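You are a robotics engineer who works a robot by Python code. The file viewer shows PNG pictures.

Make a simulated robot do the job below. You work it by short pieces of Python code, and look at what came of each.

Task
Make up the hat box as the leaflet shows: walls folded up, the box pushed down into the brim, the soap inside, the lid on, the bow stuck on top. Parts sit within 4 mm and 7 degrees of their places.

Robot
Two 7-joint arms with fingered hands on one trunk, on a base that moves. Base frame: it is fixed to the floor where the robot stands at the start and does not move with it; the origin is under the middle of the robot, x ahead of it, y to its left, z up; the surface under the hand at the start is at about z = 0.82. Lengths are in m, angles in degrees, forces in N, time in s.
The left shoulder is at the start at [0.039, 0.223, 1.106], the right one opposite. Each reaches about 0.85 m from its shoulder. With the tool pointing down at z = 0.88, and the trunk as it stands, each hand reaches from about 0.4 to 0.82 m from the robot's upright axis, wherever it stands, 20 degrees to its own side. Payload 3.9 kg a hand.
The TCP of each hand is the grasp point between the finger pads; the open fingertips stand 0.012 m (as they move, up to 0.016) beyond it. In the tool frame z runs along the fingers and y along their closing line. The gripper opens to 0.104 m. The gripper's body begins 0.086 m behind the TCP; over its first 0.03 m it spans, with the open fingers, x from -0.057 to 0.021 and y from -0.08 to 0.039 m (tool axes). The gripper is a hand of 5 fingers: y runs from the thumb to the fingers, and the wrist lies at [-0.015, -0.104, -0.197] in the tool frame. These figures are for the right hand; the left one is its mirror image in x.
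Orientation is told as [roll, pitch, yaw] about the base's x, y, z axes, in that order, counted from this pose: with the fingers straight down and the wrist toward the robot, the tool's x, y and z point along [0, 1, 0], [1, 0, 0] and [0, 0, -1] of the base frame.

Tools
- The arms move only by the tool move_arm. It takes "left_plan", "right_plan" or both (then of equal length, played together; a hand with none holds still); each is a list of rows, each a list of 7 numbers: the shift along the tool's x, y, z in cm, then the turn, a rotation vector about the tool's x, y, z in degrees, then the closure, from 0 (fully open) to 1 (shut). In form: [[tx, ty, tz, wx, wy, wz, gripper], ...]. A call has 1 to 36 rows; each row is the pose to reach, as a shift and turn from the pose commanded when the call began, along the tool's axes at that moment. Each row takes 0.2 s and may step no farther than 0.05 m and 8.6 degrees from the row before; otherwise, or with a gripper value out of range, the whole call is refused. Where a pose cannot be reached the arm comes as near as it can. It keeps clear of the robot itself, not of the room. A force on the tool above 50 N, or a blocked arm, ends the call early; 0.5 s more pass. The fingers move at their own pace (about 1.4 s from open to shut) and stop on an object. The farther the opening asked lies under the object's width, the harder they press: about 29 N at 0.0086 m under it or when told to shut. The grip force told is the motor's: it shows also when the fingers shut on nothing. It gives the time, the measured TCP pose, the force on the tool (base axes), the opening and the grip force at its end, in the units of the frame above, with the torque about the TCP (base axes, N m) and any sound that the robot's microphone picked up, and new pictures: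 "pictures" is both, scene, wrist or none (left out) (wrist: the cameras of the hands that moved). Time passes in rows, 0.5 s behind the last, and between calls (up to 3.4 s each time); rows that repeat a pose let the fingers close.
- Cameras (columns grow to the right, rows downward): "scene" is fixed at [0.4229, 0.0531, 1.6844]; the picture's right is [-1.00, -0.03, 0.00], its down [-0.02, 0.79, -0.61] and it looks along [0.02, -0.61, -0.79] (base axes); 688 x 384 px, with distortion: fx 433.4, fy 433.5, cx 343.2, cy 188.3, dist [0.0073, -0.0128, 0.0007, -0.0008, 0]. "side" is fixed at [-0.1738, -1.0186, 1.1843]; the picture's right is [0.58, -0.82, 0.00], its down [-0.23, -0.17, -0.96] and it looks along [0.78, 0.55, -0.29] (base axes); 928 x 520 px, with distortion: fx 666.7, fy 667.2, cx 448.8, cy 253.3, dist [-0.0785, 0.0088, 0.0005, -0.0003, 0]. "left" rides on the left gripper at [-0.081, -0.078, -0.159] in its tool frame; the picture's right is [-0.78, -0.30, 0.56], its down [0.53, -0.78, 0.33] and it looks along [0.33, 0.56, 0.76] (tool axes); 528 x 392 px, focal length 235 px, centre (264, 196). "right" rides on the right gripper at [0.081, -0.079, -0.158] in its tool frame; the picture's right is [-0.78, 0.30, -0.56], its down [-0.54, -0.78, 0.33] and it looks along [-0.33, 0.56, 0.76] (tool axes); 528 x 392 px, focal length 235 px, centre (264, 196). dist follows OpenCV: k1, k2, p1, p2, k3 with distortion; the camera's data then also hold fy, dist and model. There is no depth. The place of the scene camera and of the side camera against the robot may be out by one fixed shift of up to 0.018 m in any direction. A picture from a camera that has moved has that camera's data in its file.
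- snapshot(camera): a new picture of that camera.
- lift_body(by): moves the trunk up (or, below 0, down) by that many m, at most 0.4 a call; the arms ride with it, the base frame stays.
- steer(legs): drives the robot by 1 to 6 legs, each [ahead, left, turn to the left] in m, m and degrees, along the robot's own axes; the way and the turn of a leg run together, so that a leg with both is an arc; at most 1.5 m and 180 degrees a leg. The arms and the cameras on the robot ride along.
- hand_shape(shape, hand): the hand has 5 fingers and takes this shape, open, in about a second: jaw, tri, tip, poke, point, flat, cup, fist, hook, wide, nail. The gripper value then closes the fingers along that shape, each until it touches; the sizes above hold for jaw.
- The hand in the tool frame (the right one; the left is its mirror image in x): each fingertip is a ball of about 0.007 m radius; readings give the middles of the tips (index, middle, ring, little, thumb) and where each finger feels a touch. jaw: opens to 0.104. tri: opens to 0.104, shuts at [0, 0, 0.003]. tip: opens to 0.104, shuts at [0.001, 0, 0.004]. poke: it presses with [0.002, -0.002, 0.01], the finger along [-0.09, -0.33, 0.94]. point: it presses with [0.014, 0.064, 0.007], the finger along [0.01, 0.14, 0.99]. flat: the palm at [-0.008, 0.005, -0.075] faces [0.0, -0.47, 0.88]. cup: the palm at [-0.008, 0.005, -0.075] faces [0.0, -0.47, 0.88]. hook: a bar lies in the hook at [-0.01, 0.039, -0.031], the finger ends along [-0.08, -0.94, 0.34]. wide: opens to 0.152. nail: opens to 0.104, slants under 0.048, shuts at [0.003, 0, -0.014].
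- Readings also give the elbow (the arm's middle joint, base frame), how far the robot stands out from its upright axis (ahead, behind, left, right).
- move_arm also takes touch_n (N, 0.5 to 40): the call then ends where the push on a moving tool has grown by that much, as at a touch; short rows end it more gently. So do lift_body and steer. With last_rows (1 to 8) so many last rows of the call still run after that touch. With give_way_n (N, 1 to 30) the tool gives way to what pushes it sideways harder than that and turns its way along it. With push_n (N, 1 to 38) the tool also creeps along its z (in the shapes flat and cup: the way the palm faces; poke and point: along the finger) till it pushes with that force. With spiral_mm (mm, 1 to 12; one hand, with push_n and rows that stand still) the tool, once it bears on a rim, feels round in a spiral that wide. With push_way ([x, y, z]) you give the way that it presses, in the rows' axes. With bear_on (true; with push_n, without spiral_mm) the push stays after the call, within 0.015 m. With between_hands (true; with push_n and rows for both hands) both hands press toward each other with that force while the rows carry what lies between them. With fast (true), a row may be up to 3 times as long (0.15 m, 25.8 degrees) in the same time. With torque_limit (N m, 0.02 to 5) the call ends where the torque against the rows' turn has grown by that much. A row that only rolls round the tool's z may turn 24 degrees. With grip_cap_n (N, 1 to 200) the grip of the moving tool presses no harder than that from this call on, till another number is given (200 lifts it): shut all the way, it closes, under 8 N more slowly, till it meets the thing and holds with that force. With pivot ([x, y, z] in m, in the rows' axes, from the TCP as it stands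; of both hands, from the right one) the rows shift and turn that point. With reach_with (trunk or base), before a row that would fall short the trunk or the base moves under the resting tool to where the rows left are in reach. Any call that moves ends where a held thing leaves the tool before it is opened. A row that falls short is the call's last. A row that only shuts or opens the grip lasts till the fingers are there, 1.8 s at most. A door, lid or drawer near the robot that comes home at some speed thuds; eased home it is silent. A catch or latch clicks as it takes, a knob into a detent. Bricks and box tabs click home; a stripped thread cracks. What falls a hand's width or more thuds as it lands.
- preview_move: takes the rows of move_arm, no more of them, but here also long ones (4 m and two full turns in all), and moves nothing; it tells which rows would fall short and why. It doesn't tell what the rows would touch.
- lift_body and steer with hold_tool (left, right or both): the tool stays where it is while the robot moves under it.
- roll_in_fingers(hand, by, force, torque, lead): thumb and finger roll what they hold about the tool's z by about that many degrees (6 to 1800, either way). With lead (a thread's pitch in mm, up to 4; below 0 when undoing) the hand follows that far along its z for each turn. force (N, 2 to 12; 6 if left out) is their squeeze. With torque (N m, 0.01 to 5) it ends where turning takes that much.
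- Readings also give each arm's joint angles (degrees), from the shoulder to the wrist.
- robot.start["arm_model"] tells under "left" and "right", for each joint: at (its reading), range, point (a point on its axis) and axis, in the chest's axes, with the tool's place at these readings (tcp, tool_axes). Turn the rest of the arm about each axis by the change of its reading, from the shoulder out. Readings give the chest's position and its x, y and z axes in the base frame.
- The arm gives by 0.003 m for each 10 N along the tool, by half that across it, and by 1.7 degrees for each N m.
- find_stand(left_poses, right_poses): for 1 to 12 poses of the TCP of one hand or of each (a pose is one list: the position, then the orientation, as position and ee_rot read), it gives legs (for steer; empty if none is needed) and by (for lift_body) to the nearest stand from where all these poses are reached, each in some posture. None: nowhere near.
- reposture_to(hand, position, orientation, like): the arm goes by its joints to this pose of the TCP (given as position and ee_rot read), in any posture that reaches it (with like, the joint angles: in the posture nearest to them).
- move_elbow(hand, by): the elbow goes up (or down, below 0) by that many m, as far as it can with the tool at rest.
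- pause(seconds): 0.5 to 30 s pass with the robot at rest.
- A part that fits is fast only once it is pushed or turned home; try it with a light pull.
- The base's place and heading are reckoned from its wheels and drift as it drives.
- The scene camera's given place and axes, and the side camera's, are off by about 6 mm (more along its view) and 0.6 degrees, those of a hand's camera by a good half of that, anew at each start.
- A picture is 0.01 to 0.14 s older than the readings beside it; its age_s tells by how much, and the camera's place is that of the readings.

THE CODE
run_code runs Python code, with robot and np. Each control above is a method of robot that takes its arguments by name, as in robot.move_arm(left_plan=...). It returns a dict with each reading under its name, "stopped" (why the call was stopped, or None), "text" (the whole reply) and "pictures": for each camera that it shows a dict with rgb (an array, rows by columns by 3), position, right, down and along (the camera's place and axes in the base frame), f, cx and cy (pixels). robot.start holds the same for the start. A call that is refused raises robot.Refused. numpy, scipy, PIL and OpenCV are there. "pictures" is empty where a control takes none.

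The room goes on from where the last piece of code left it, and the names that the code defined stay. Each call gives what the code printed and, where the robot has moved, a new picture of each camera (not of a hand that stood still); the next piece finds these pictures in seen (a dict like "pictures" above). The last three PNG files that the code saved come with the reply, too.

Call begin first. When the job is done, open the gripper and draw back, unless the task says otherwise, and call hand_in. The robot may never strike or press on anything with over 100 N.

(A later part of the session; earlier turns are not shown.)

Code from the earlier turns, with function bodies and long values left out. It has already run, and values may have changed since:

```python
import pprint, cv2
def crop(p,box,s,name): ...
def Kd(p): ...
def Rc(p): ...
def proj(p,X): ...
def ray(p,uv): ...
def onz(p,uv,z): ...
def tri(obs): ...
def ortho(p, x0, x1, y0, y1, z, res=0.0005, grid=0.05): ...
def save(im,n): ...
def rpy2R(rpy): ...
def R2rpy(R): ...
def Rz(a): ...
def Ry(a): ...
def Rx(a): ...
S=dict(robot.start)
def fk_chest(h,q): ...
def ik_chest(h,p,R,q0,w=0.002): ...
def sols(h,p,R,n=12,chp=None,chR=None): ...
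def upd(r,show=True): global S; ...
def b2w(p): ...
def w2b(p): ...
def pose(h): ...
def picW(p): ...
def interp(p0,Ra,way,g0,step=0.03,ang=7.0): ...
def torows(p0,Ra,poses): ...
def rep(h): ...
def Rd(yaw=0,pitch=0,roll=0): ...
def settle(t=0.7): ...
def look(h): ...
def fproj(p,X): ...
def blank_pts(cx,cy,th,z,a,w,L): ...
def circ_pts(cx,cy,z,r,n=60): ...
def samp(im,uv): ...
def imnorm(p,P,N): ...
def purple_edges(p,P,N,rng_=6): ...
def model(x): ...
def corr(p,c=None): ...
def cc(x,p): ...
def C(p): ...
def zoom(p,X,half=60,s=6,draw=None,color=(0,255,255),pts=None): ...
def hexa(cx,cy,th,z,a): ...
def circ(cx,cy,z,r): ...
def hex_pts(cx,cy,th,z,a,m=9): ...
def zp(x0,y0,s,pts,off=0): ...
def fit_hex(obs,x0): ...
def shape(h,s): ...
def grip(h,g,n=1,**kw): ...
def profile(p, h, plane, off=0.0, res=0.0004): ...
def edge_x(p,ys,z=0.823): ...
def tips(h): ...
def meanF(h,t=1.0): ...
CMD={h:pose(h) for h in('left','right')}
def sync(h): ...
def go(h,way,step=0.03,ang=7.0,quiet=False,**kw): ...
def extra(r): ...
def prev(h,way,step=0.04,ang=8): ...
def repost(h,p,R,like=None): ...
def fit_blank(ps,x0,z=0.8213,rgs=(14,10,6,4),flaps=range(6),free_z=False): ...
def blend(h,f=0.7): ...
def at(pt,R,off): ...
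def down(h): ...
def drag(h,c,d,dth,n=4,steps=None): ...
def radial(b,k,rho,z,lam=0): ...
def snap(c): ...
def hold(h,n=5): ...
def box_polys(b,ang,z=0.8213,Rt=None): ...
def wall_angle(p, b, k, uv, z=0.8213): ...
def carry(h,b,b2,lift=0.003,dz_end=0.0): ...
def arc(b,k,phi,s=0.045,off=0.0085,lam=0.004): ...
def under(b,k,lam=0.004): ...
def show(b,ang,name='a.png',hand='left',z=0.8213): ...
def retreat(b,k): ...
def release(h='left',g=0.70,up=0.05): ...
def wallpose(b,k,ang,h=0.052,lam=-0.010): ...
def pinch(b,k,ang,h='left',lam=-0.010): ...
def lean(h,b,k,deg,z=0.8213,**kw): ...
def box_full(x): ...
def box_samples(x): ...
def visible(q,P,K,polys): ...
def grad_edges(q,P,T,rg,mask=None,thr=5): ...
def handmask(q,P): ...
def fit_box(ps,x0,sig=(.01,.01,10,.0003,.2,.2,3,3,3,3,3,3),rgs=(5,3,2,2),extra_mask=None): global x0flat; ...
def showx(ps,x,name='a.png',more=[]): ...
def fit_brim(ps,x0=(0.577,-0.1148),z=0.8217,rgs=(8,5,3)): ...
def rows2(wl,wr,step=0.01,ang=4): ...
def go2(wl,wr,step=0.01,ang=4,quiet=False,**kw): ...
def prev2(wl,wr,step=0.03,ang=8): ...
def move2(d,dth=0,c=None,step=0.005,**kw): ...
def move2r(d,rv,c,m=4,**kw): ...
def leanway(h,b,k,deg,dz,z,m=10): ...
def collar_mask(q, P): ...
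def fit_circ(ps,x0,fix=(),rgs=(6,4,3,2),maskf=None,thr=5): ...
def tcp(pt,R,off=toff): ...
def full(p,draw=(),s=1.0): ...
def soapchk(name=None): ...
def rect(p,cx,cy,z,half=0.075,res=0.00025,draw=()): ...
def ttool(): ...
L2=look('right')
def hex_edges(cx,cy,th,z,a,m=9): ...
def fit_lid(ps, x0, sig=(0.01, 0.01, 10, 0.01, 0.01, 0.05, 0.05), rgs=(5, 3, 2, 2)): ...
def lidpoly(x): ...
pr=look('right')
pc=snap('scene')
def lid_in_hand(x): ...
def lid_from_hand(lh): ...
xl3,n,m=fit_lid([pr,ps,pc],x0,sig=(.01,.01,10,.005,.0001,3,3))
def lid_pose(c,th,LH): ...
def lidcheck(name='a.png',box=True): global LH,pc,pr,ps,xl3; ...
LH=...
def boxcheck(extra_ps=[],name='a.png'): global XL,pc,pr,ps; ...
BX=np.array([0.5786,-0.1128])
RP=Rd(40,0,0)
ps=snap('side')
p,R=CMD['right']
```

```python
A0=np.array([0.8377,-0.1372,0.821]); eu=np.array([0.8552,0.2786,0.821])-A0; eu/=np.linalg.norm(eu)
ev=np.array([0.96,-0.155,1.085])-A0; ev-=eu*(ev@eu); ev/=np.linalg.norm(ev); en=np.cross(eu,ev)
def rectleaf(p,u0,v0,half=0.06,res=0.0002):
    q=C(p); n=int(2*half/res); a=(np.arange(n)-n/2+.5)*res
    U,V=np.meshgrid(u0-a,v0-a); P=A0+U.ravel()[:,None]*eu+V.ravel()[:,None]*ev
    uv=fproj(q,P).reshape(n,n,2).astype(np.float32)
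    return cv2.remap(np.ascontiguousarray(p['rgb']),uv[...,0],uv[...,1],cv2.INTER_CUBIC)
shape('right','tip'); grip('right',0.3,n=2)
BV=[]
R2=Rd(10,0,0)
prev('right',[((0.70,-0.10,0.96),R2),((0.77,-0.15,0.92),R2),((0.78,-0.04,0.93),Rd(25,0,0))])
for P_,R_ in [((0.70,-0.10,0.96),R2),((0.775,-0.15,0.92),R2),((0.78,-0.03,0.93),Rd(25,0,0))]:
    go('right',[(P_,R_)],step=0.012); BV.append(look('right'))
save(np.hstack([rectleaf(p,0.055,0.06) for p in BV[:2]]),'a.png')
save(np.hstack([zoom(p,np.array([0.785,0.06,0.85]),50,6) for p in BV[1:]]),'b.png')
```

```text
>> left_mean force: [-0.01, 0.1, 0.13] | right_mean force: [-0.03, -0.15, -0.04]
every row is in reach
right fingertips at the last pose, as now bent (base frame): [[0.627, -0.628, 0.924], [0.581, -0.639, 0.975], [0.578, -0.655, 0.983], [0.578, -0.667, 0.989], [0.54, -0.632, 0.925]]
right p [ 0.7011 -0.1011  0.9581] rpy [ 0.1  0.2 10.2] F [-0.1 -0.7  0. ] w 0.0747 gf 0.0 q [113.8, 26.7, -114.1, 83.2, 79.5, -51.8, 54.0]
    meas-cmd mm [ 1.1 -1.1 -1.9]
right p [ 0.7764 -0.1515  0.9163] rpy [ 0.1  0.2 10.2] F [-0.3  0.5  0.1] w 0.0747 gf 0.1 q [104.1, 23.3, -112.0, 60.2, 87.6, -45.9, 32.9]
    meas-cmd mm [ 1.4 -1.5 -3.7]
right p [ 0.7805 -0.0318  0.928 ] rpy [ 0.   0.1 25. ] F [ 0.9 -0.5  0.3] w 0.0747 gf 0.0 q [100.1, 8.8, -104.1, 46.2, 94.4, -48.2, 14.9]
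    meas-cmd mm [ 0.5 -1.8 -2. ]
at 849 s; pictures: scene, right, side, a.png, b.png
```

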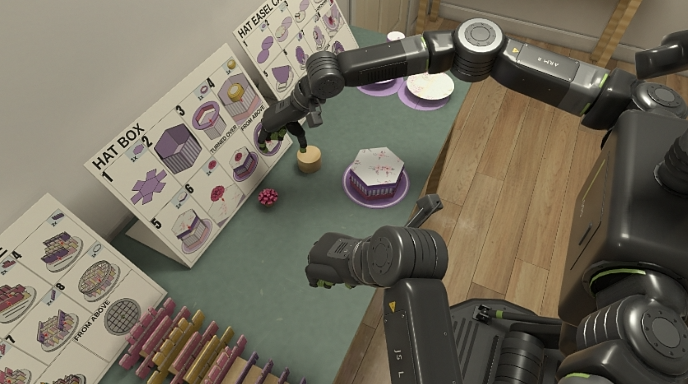

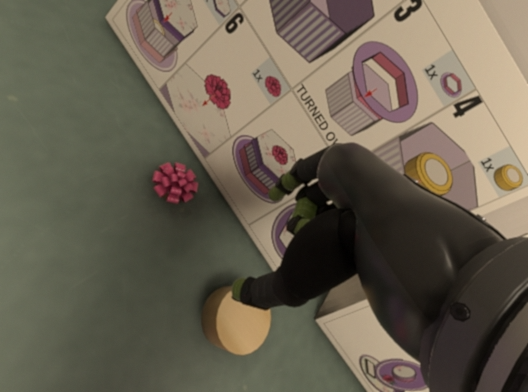

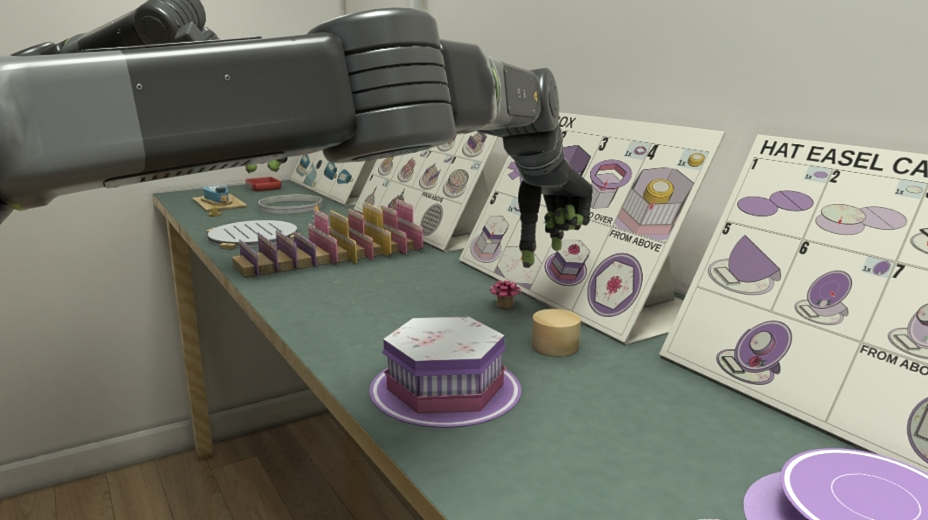

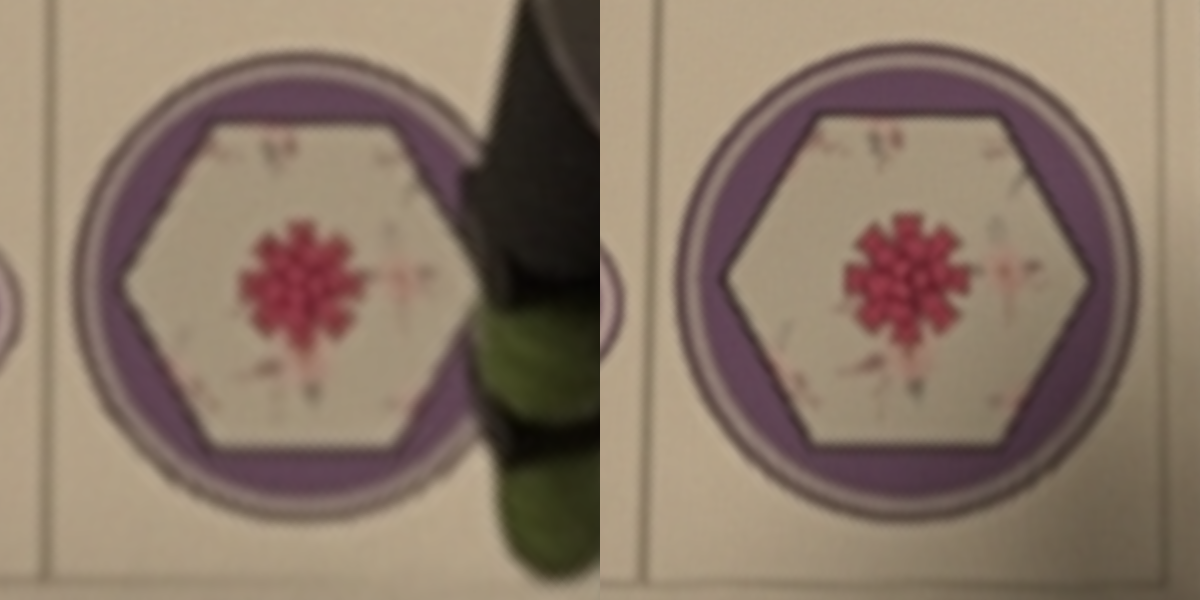

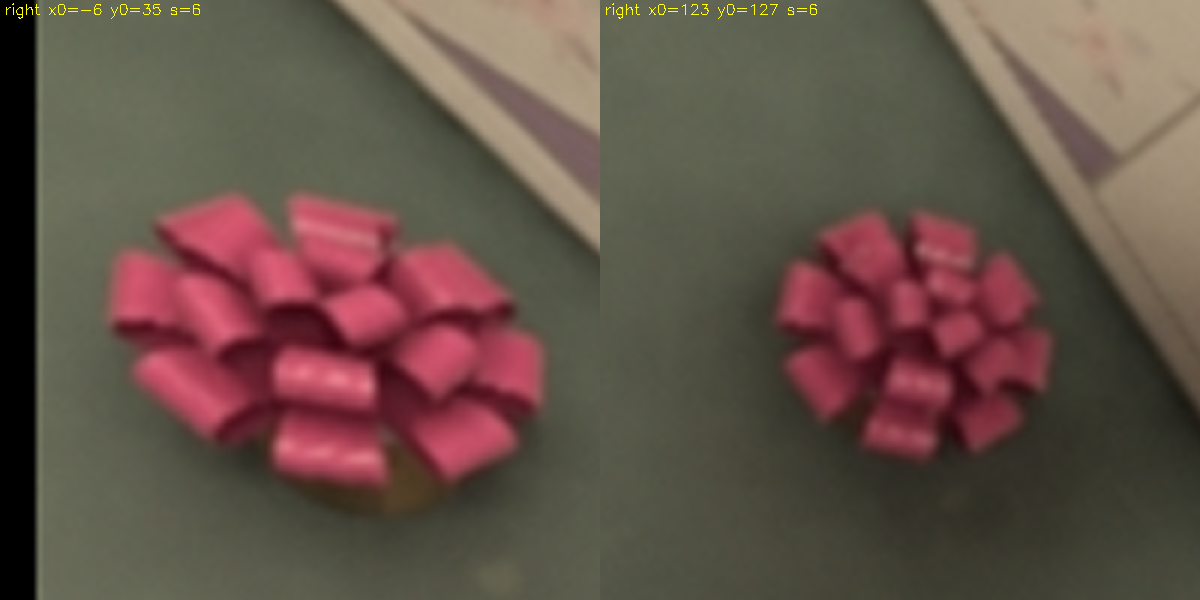

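```python
ps=snap('side'); pc=snap('scene')
def bowmask(p,X,rad=0.035):
    im=p['rgb'].astype(int); q=C(p); c=fproj(q,X)[0]; d=np.linalg.norm(q['position']-X); rp=rad/d*(q['f'] if 'f' in q else 235)*1.5
    yy,xx=np.mgrid[:im.shape[0],:im.shape[1]]
    m=(im[...,0]>1.55*im[...,1])&(im[...,2]>1.08*im[...,1])&(im[...,0]>1.25*im[...,2])&(im[...,0]>45)&((xx-c[0])**2+(yy-c[1])**2<rp**2)
    n,lab,st,cen=cv2.connectedComponentsWithStats(cv2.morphologyEx(m.astype(np.uint8),cv2.MORPH_CLOSE,np.ones((3,3),np.uint8)))
    k=1+np.argmin([np.linalg.norm(cen[i]-c)-0.5*np.sqrt(st[i,4]) for i in range(1,n)])
    return lab==k,cen[k]
obs=[]
for p in BV+[ps,pc,L2]:
    m,cen=bowmask(p,np.array([0.785,0.06,0.85])); obs.append((C(p),cen)); print(p['cam'],cen,m.sum())
BW,res_=tri(obs); print(BW,res_)
ims=[rect(BV[2],BW[0],BW[1],0.849,half=0.03,res=0.00015),rect(L2,BW[0],BW[1],0.849,half=0.03,res=0.00015),rectleaf(BV[1],0.0535,0.064,half=0.0168,res=0.000084)[:400,:400]]
save(np.hstack(ims),'a.png')
dr=[circ(BW[0],BW[1],0.821,0.012),circ(BW[0],BW[1],0.841,0.012),circ(BW[0],BW[1],0.847,0.022),circ(BW[0],BW[1],0.86,0.004)]
save(np.hstack([zoom(ps,BW,25,12,None),zoom(ps,BW,25,12,dr)]),'b.png')
```

```text
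right [151.8168 120.9866] 895
right [48.0878 91.5721] 2288
right [174.593  182.6354] 1204
side [504.6195 288.8145] 318
scene [267.4737 196.2105] 209
right [228.638  147.0269] 558
[0.7855 0.0553 0.8475] [array([ 1.2, -0.2]), array([ 1.4, -0.3]), array([ 1.6, -0.7]), array([-0.5,  0.5]), array([0.8, 0.4]), array([-0.6, -1. ])]
at 849 s; pictures: a.png, b.png
```

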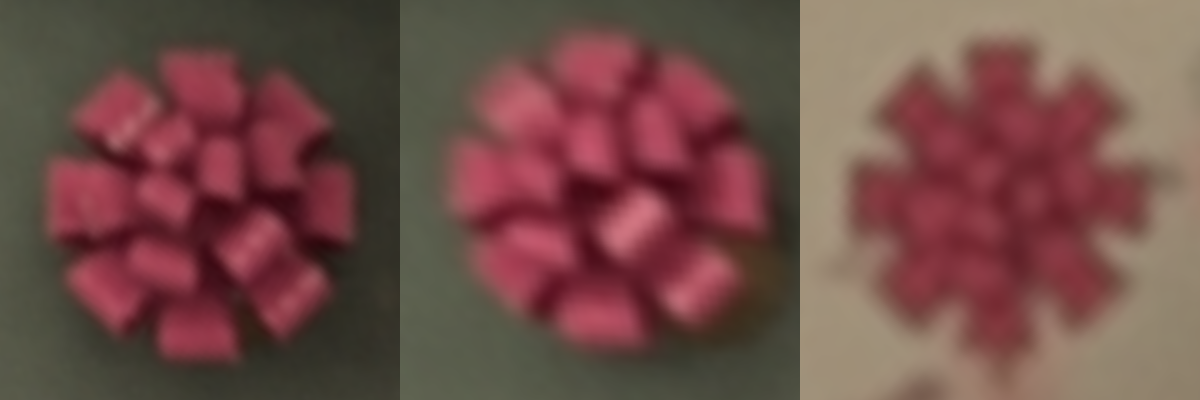

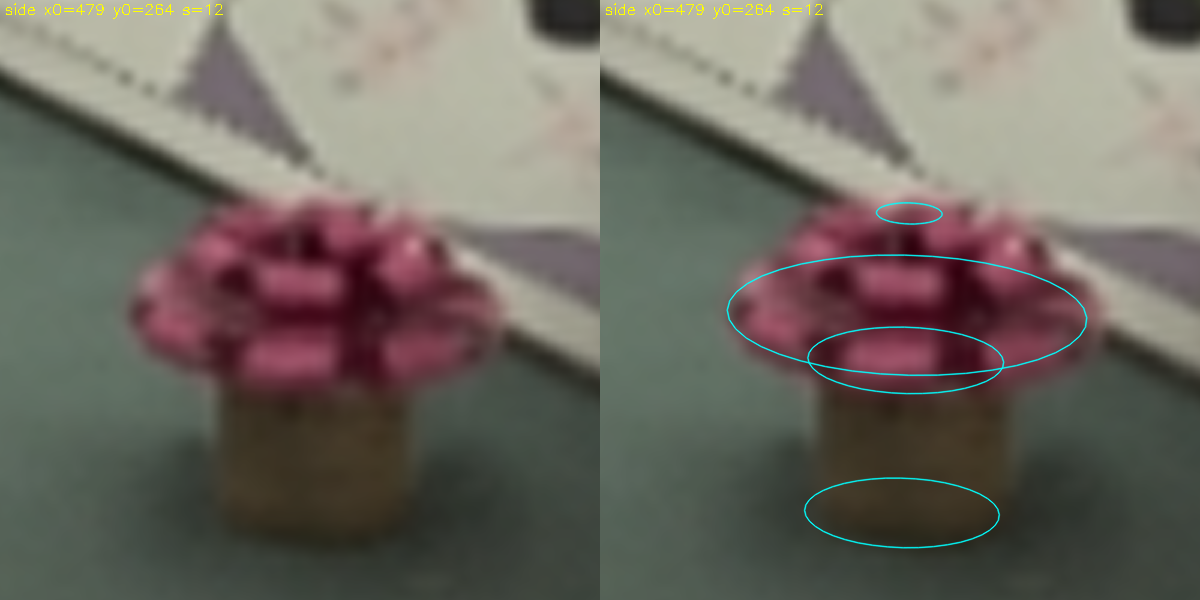

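```python
go('right',[((0.70,-0.13,0.98),Rd(30,0,0)),((0.58,-0.33,0.98),Rd(40,0,0))],step=0.015)
sync('left'); rep('left'); print(w2b if False else '', S['left_elbow'] if 'left_elbow' in S else [k for k in S if 'elbow' in k])
BW=np.array([0.7858,0.0551]); RW=Rd(-22.5,0,0); RW2=Rd(-20.2,0,0)
prev('left',[((*BW,0.96),RW),((*BW,0.852),RW),((*BW,0.95),RW),((*BX,0.95),RW2),((*BX,0.893),RW2)])
```

```text
right p [ 0.5805 -0.3295  0.9779] rpy [ 0.  -0.3 40. ] F [0.1 0.8 0.2] w 0.0747 gf 0.1 q [112.5, 71.5, -102.7, 98.6, 105.6, -57.1, -15.9]
    meas-cmd mm [ 0.5  0.5 -2.1]
left p [0.4976 0.2516 1.0313] rpy [  0.1  -0.1 -10. ] F [ 0.5 -0.2  1. ] w 0.0151 gf 0.1 q [106.6, 71.0, -80.4, 128.5, 78.3, -79.0, 49.0]
 [0.2941, 0.1017, 1.1494]
every row is in reach
left fingertips at the last pose, as now bent (base frame): [[0.375, -0.638, 0.889], [0.387, -0.625, 0.889], [0.382, -0.598, 0.949], [0.389, -0.589, 0.955], [0.359, -0.61, 0.89]]
at 855 s; pictures: scene, right, side
```

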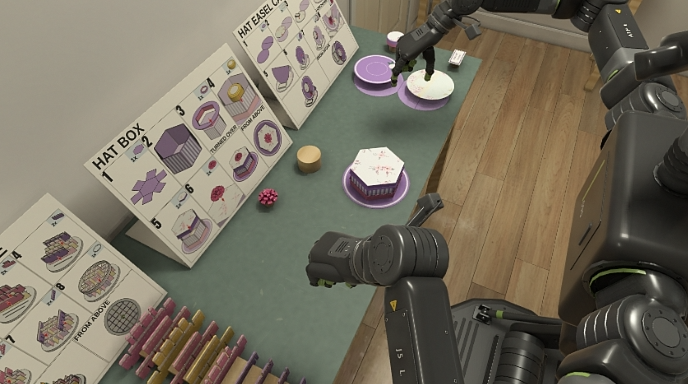

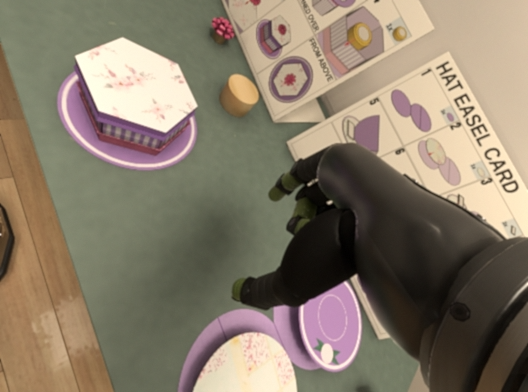

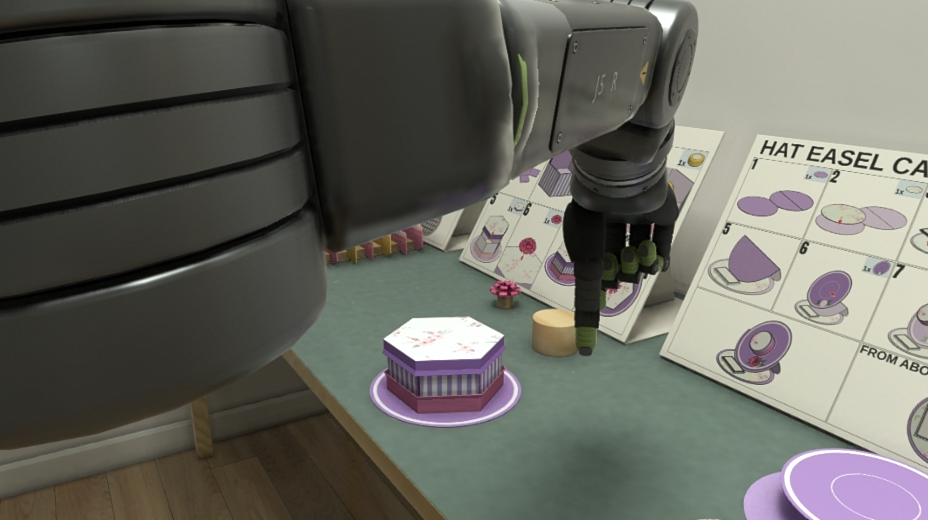

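```python
grip('left',0.35,n=3); print(np.round(np.array(S['left_fingertips']),4).tolist())
go('left',[((0.66,0.14,1.0),RW)],step=0.015)
go('left',[((*BW,0.96),RW)],step=0.012); blend('left'); pl1=look('left')
go('left',[((*BW,0.90),RW)],step=0.006); blend('left'); pl=look('left'); print(tips('left'))
ps=snap('side'); pc=snap('scene')
for p in (pl1,pl):
    m,cen=bowmask(p,np.array([*BW,0.8475])); print(onz(C(p),cen,0.8475))
dr=[circ(*BW,0.847,0.0225),circ(*BW,0.821,0.012)]
save(np.hstack([zoom(ps,np.array([*BW,0.87]),50,6,dr),zoom(pl,np.array([*BW,0.87]),75,4,dr)]),'a.png')
```

```text
>> left_mean force: [0.03, -0.19, 0.24] | right_mean force: [-0.33, -0.1, 0.09]
[[-0.0087, 0.0415, 0.0042], [0.0092, 0.0411, 0.0036], [0.0251, -0.0076, -0.0559], [0.036, -0.0077, -0.0616], [-0.0004, -0.0414, 0.0028]]
left p [0.6618 0.1395 1.0021] rpy [  0.1   0.  -22.2] F [-0.1 -0.  -0.5] w 0.0686 gf 0.0 q [99.2, 39.8, -83.1, 92.3, 74.4, -67.8, 32.7]
    meas-cmd mm [ 1.8 -0.5  2.1]
left p [0.7862 0.053  0.9584] rpy [  0.1  -0.1 -22.2] F [ 0.  -0.1 -0.4] w 0.0686 gf 0.1 q [95.4, 11.2, -83.1, 47.1, 76.2, -59.5, 15.5]
    meas-cmd mm [ 0.4 -2.1 -1.6]
left p [0.7878 0.0559 0.8991] rpy [  0.1  -0.1 -22.2] F [-0.4 -0.3  0.6] w 0.0686 gf 0.0 q [90.3, 11.1, -85.3, 46.3, 74.7, -53.7, 15.7]
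    meas-cmd mm [ 2.   0.8 -0.9]
[[0.823  0.0321 0.8954]
 [0.8294 0.0488 0.896 ]
 [0.7902 0.0819 0.9554]
 [0.7942 0.092  0.9611]
 [0.7494 0.0711 0.8966]]
[[0.7837 0.0548 0.8475]]
[[0.7849 0.054  0.8475]]
at 868 s; pictures: scene, left, side, a.png
```

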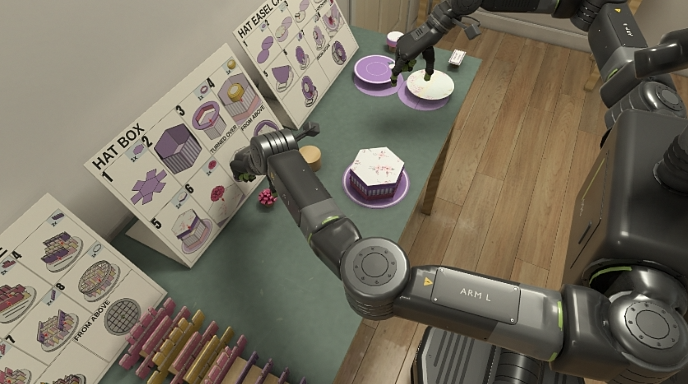

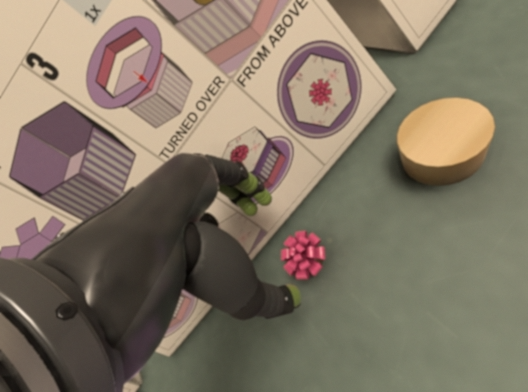

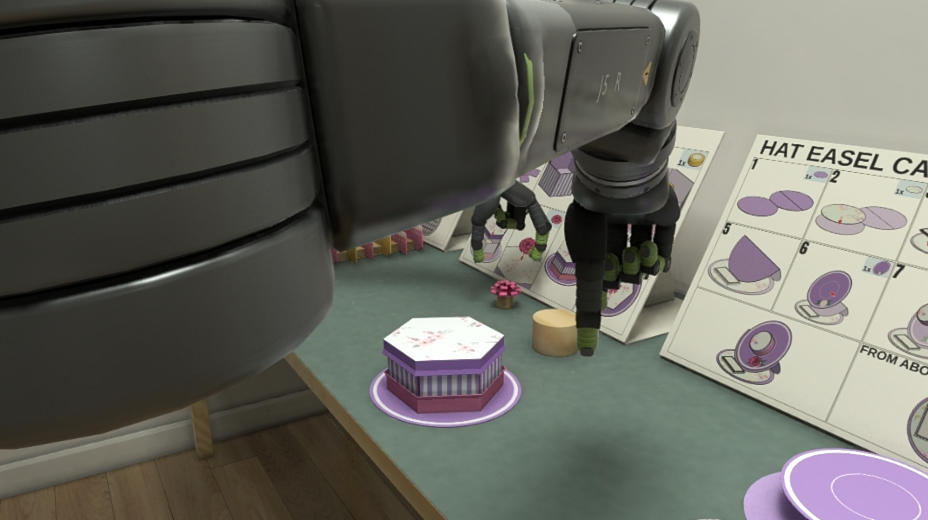

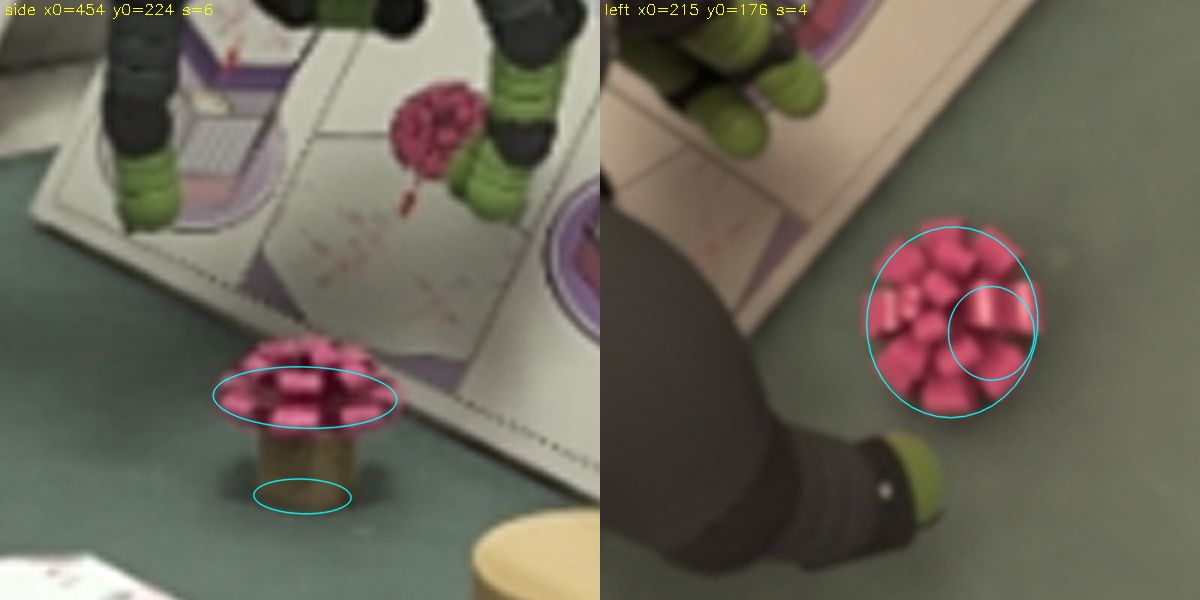

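```python
BW=np.array([0.7860,0.0545])
go('left',[((*BW,0.872),RW)],step=0.004); blend('left')
go('left',[((*BW,0.8515),RW)],step=0.003); blend('left'); pl=look('left'); print(tips('left'))
ps=snap('side')
m,cen=bowmask(pl,np.array([*BW,0.8475])); print(onz(C(pl),cen,0.8475))
dr=[circ(*BW,0.847,0.0225)]
save(np.hstack([zoom(ps,np.array([*BW,0.855]),37.5,8,dr),zoom(pl,np.array([*BW,0.85]),75,4,dr)]),'a.png')
```

```text
left p [0.7857 0.055  0.8732] rpy [ -0.1   0.3 -22.8] F [-0.1 -0.2 -1.2] w 0.0686 gf 0.0 q [87.7, 10.7, -85.2, 45.5, 74.0, -51.8, 14.9]
    meas-cmd mm [-0.3  0.5  1.2]
left p [0.7871 0.0551 0.8518] rpy [ -0.1   0.3 -22.8] F [-0.   0.5 -1.2] w 0.0686 gf 0.0 q [85.6, 10.1, -85.2, 44.1, 73.1, -49.8, 14.4]
    meas-cmd mm [1.1 0.6 0.3]
[[0.822  0.0313 0.8476]
 [0.8286 0.048  0.8482]
 [0.7902 0.0815 0.9079]
 [0.7943 0.0916 0.9136]
 [0.7488 0.0711 0.8494]]
[[0.7828 0.0545 0.8475]]
at 874 s; pictures: scene, left, side, a.png
```

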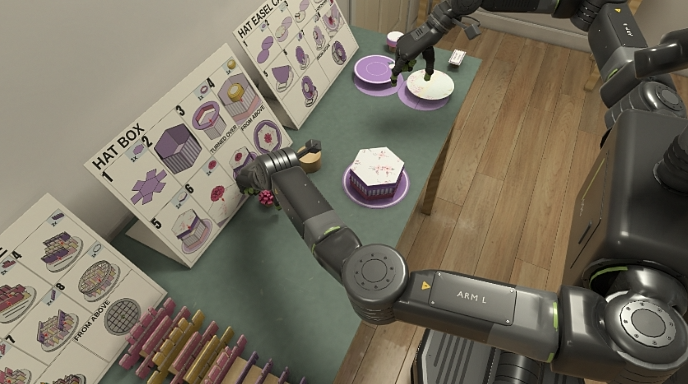

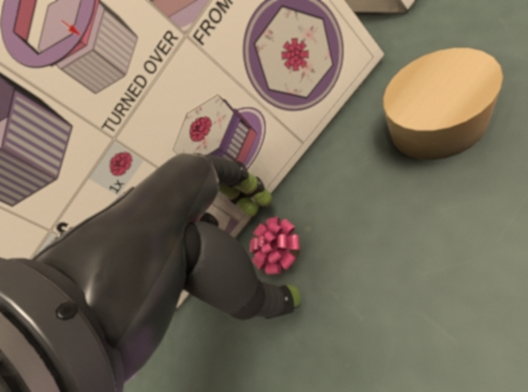

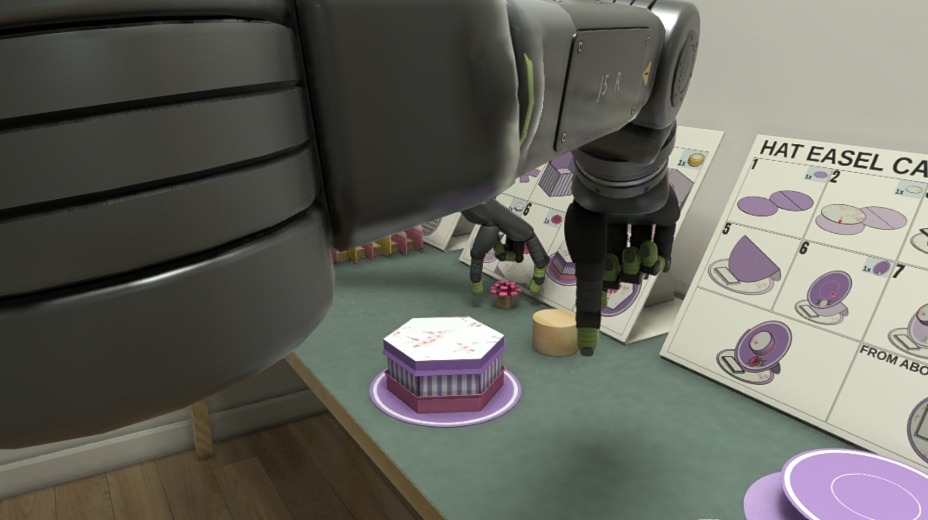

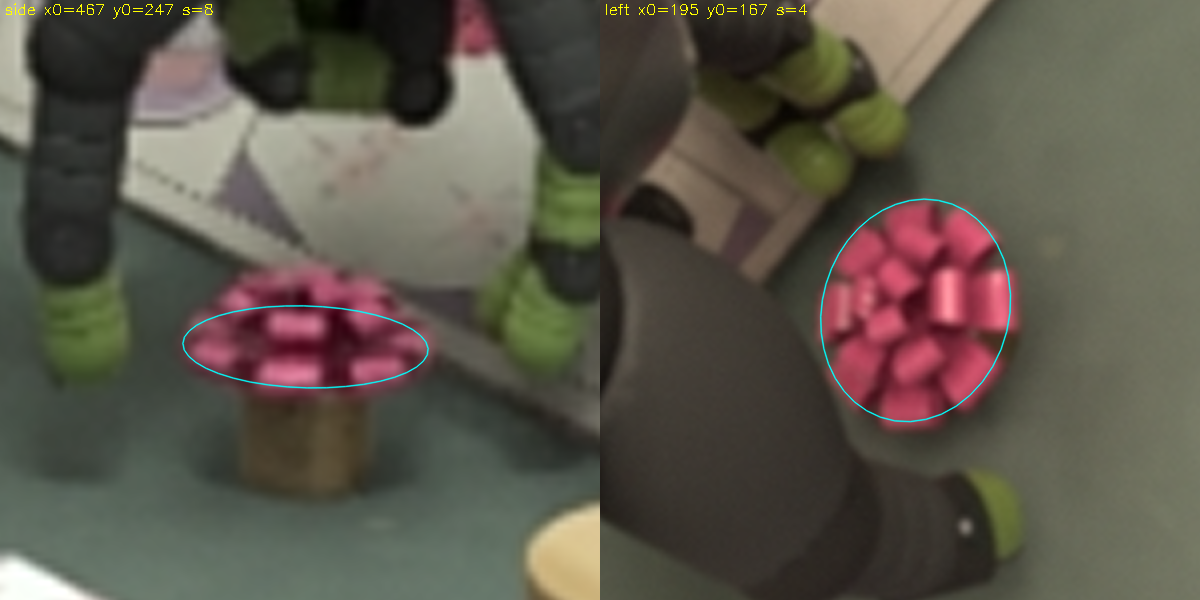

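```python
p,R=CMD['left']
r=go('left',[(p+[-0.0007,-0.0003,0],R,0.48,3)],grip_cap_n=3)
p,R=CMD['left']
r=go('left',[(p,R,0.76,8),(p,R,0.76,4)],grip_cap_n=3); print(np.round(np.array(S['left_fingertips']),4).tolist())
pl=look('left'); ps=snap('side'); print(tips('left'))
m,cen=bowmask(pl,np.array([*BW,0.8475])); print(onz(C(pl),cen,0.8475))
save(np.hstack([zoom(ps,np.array([*BW,0.855]),37.5,8,dr),zoom(pl,np.array([*BW,0.85]),75,4,dr)]),'a.png')
```

```text
left p [0.7833 0.0539 0.8512] rpy [ -0.1   0.3 -22.8] F [-0.2  0.   0.3] w 0.0537 gf 0.1 q [85.7, 10.5, -85.3, 45.0, 72.7, -49.9, 15.2]
    meas-cmd mm [-2.7 -0.9 -0.6]
  >> left_mean force: [-0.1, 0.11, -0.01] | left_touch: [[-0.0055, 0.0208, 0.0036], [0.0088, 0.0211, 0.0032], -, -, [0.0002, -0.0197, 0.0026]] | right_mean force: [-0.11, 0.1, -0.02]
left p [0.7832 0.0536 0.8511] rpy [ -0.1   0.3 -22.8] F [-0.2 -0.1 -0.4] w 0.0403 gf 3.5 q [85.7, 10.5, -85.3, 45.0, 72.7, -49.9, 15.2]
    meas-cmd mm [-2.8 -1.1 -0.7]
[[-0.0087, 0.0268, 0.0039], [0.0086, 0.0279, 0.0038], [0.0247, -0.0065, -0.0615], [0.0369, -0.0073, -0.0654], [0.0001, -0.0257, 0.0033]]
[[0.8045 0.0352 0.8471]
 [0.8123 0.0507 0.8471]
 [0.7872 0.0789 0.9126]
 [0.7912 0.0904 0.9165]
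 [0.7596 0.0637 0.8479]]
[[0.7865 0.0538 0.8475]]
at 879 s; pictures: scene, left, side, a.png
```

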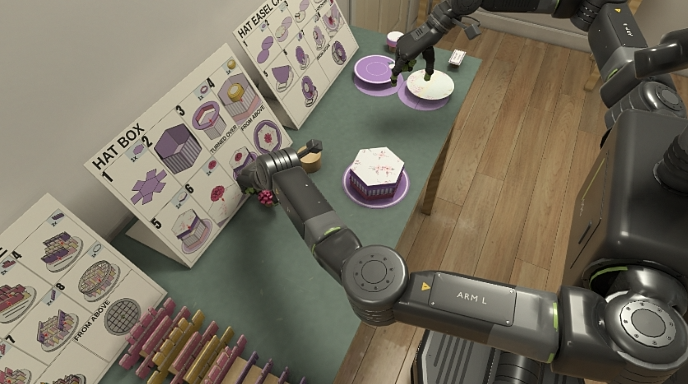

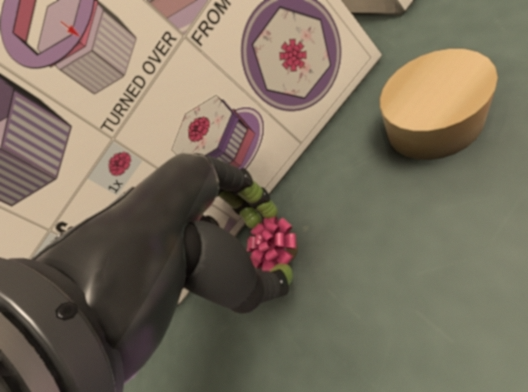

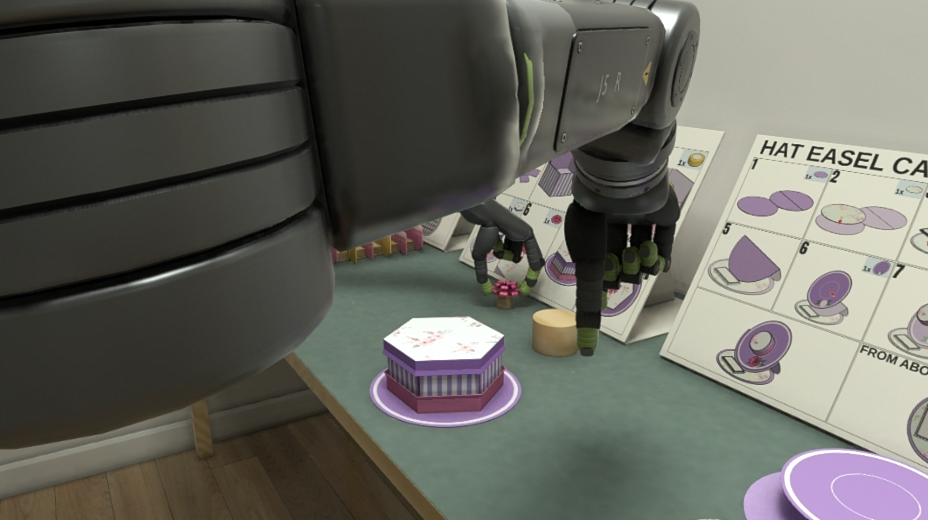

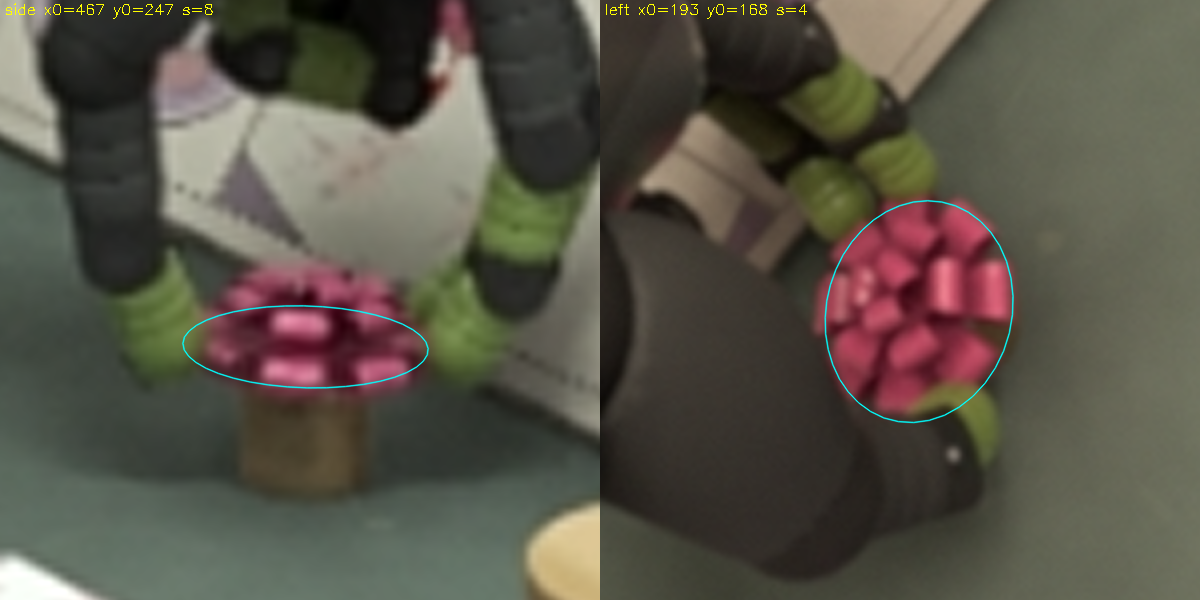

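```python
sync('left'); pg=pose('left')[0].copy(); p,R=CMD['left']
go('left',[(p+[0,0,0.01],R)],step=0.002); go('left',[(p+[0,0,0.05],R)],step=0.005)
pl=look('left'); ps=snap('side'); pc=snap('scene')
x,n,m=fit_circ([pl,ps],[0.7862,0.0545,0.841,0.012],rgs=(3,2,2)); print(x,n,m)
dr=[circ(0.7862,0.0545,0.841,0.012),circ(0.7862,0.0545,0.821,0.012)]
save(np.hstack([zoom(ps,np.array([*BW,0.865]),42,7.15,dr)[:600,:600],zoom(pl,np.array([*BW,0.87]),75,4,dr)]),'a.png')
```

```text
>> left_touch: [[-0.0062, 0.0214, 0.004], [0.0074, 0.022, 0.0029], -, -, [0.0001, -0.0203, 0.003]]
left p [0.7849 0.0555 0.8627] rpy [ -0.1   0.3 -22.8] F [-0.2 -0.2 -0.2] w 0.0403 gf 3.0 q [86.5, 10.4, -84.7, 44.8, 73.1, -51.0, 14.6]
    meas-cmd mm [1.7 1.9 1.6]
  >> left_touch: [[-0.0061, 0.0207, 0.0045], [0.0079, 0.0223, 0.0027], -, -, [0.0007, -0.0204, 0.0034]]
left p [0.784  0.0532 0.9023] rpy [ -0.1   0.3 -22.8] F [-0.1  0.3 -0.1] w 0.0403 gf 2.9 q [90.9, 11.5, -85.6, 47.1, 75.6, -54.3, 15.6]
    meas-cmd mm [ 0.7 -0.5  1.2]
[0.7858 0.0552 0.841  0.0123] 97 0.24
at 883 s; pictures: scene, left, side, a.png
```

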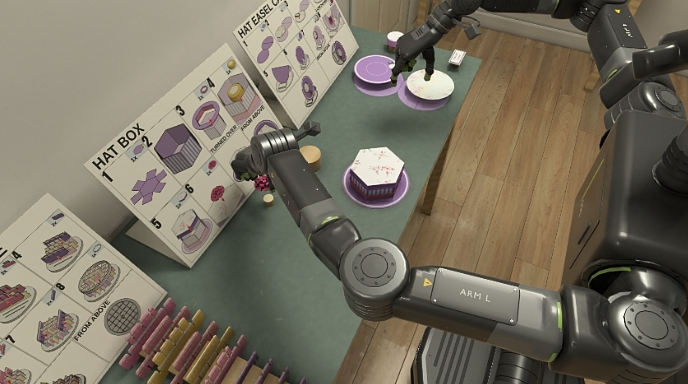

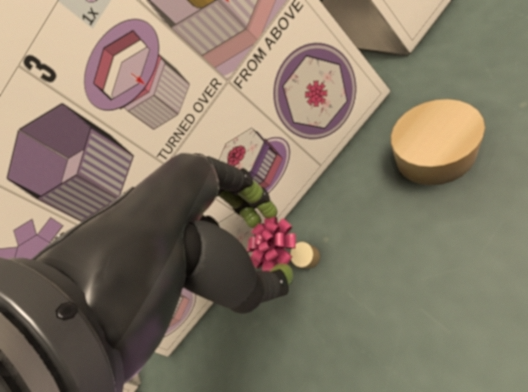

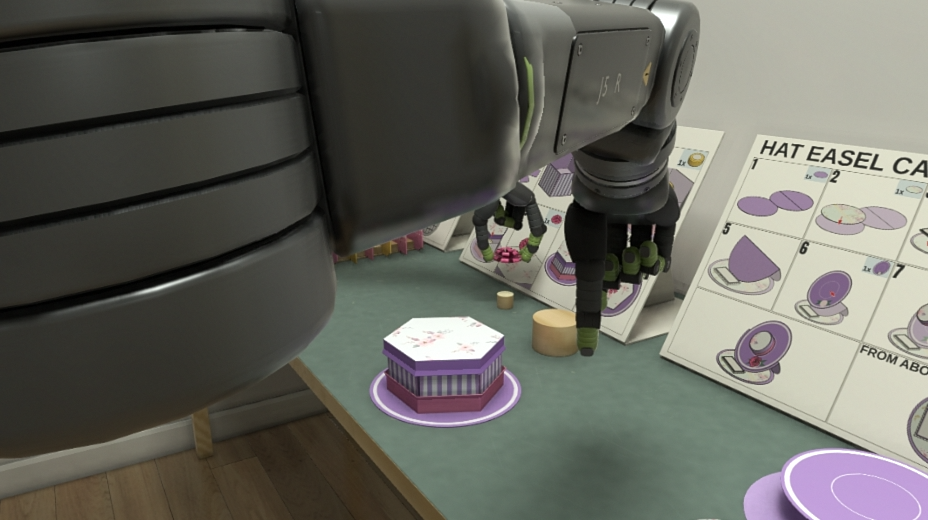

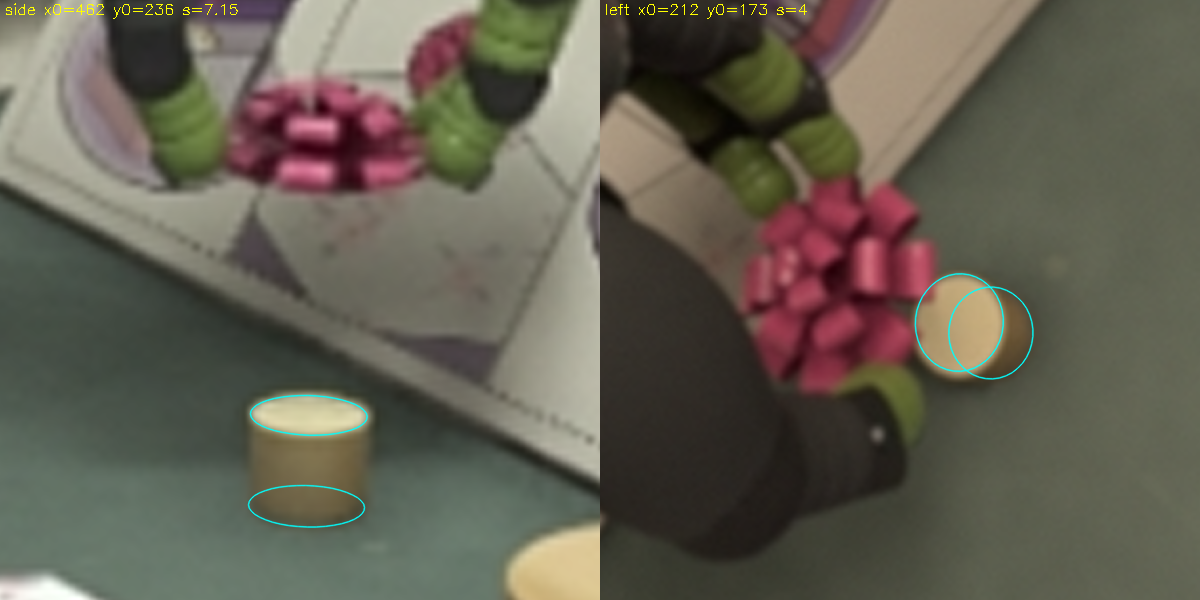

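```python
LCN=np.array([0.5777,-0.1128]); boff=np.array([0.001,0.0018,0.0])
go('left',[((0.76,0.04,0.94),RW)],step=0.008)
go('left',[(tcp([*LCN,0.94],RW2,boff),RW2)],step=0.012); blend('left')
go('left',[(tcp([*LCN,0.906],RW2,boff),RW2)],step=0.004); blend('left')
def bowcheck(name='a.png',zring=None):
    global pl,pr,ps,pc
    pl=look('left'); pr=snap('right'); ps=snap('side'); pc=snap('scene')
    zr=pose('left')[0][2]-0.0045 if zring is None else zring
    ims=[]
    for p in (pl,pr,ps):
        a,n,m=fit_lid([p],[*LCN,2.1,0.8826,0.0575,0,0],sig=(.01,.01,10,.0001,.0001,.05,.05),rgs=(4,3,2)); print(p['cam'],np.round(a[:3],4),n,m)
        d=[circ(a[0],a[1],zr,0.0228)]+[np.array([[a[0]+r*np.cos(t),a[1]+r*np.sin(t),zr] for r in(0.02,0.028)]) for t in np.radians(a[2]+45*np.arange(8))]
        if p is ps: ims.append(zoom(p,np.array([a[0],a[1],zr]),25,10,d[:1]))
        else: ims.append(rect(p,a[0],a[1],zr,half=0.0375,res=0.00015,draw=d)[:500,:500])
    save(np.hstack([cv2.resize(i,(500,500)) for i in ims]),name)
    p,R=pose('left'); print('bow by tool',np.round(p+R@boff,4))
bowcheck()
```

```text
>> left_touch: [[-0.006, 0.021, 0.0042], [0.0081, 0.0229, 0.0035], -, -, [-0.0007, -0.0206, 0.0029]]
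left p [0.7602 0.0409 0.9406] rpy [ -0.1  -0.1 -22.6] F [ 0.1 -0.1  0. ] w 0.0403 gf 3.5 q [94.2, 14.6, -85.4, 57.8, 72.9, -58.8, 24.1]
    meas-cmd mm [0.2 0.9 0.6]
  >> left_touch: [[-0.0063, 0.021, 0.0041], [0.0087, 0.0222, 0.003], -, -, [0.0007, -0.0193, 0.0037]]
left p [ 0.5785 -0.1145  0.9404] rpy [ -0.1  -0.3 -20.1] F [-0.1 -0.1  0. ] w 0.0403 gf 3.3 q [97.0, 6.0, -90.5, 91.4, 57.6, -74.8, 70.4]
    meas-cmd mm [ 2.9 -1.3  0.4]
  >> left_touch: [[-0.0061, 0.0219, 0.0042], [0.0078, 0.022, 0.0024], -, -, [0.0012, -0.0197, 0.0029]]
left p [ 0.5757 -0.113   0.9047] rpy [ -0.1  -0.3 -20.1] F [0.3 0.1 0.2] w 0.0403 gf 2.5 q [93.4, 6.3, -92.7, 92.2, 53.5, -73.1, 72.3]
    meas-cmd mm [ 0.   0.1 -1.3]
left [ 0.5773 -0.1126  2.532 ] 33 0.03
right [ 0.5765 -0.113   2.0611] 44 0.04
side [ 0.5774 -0.1126  2.176 ] 37 0.01
bow by tool [ 0.5777 -0.1129  0.905 ]
at 893 s; pictures: scene, left, side, a.png
```

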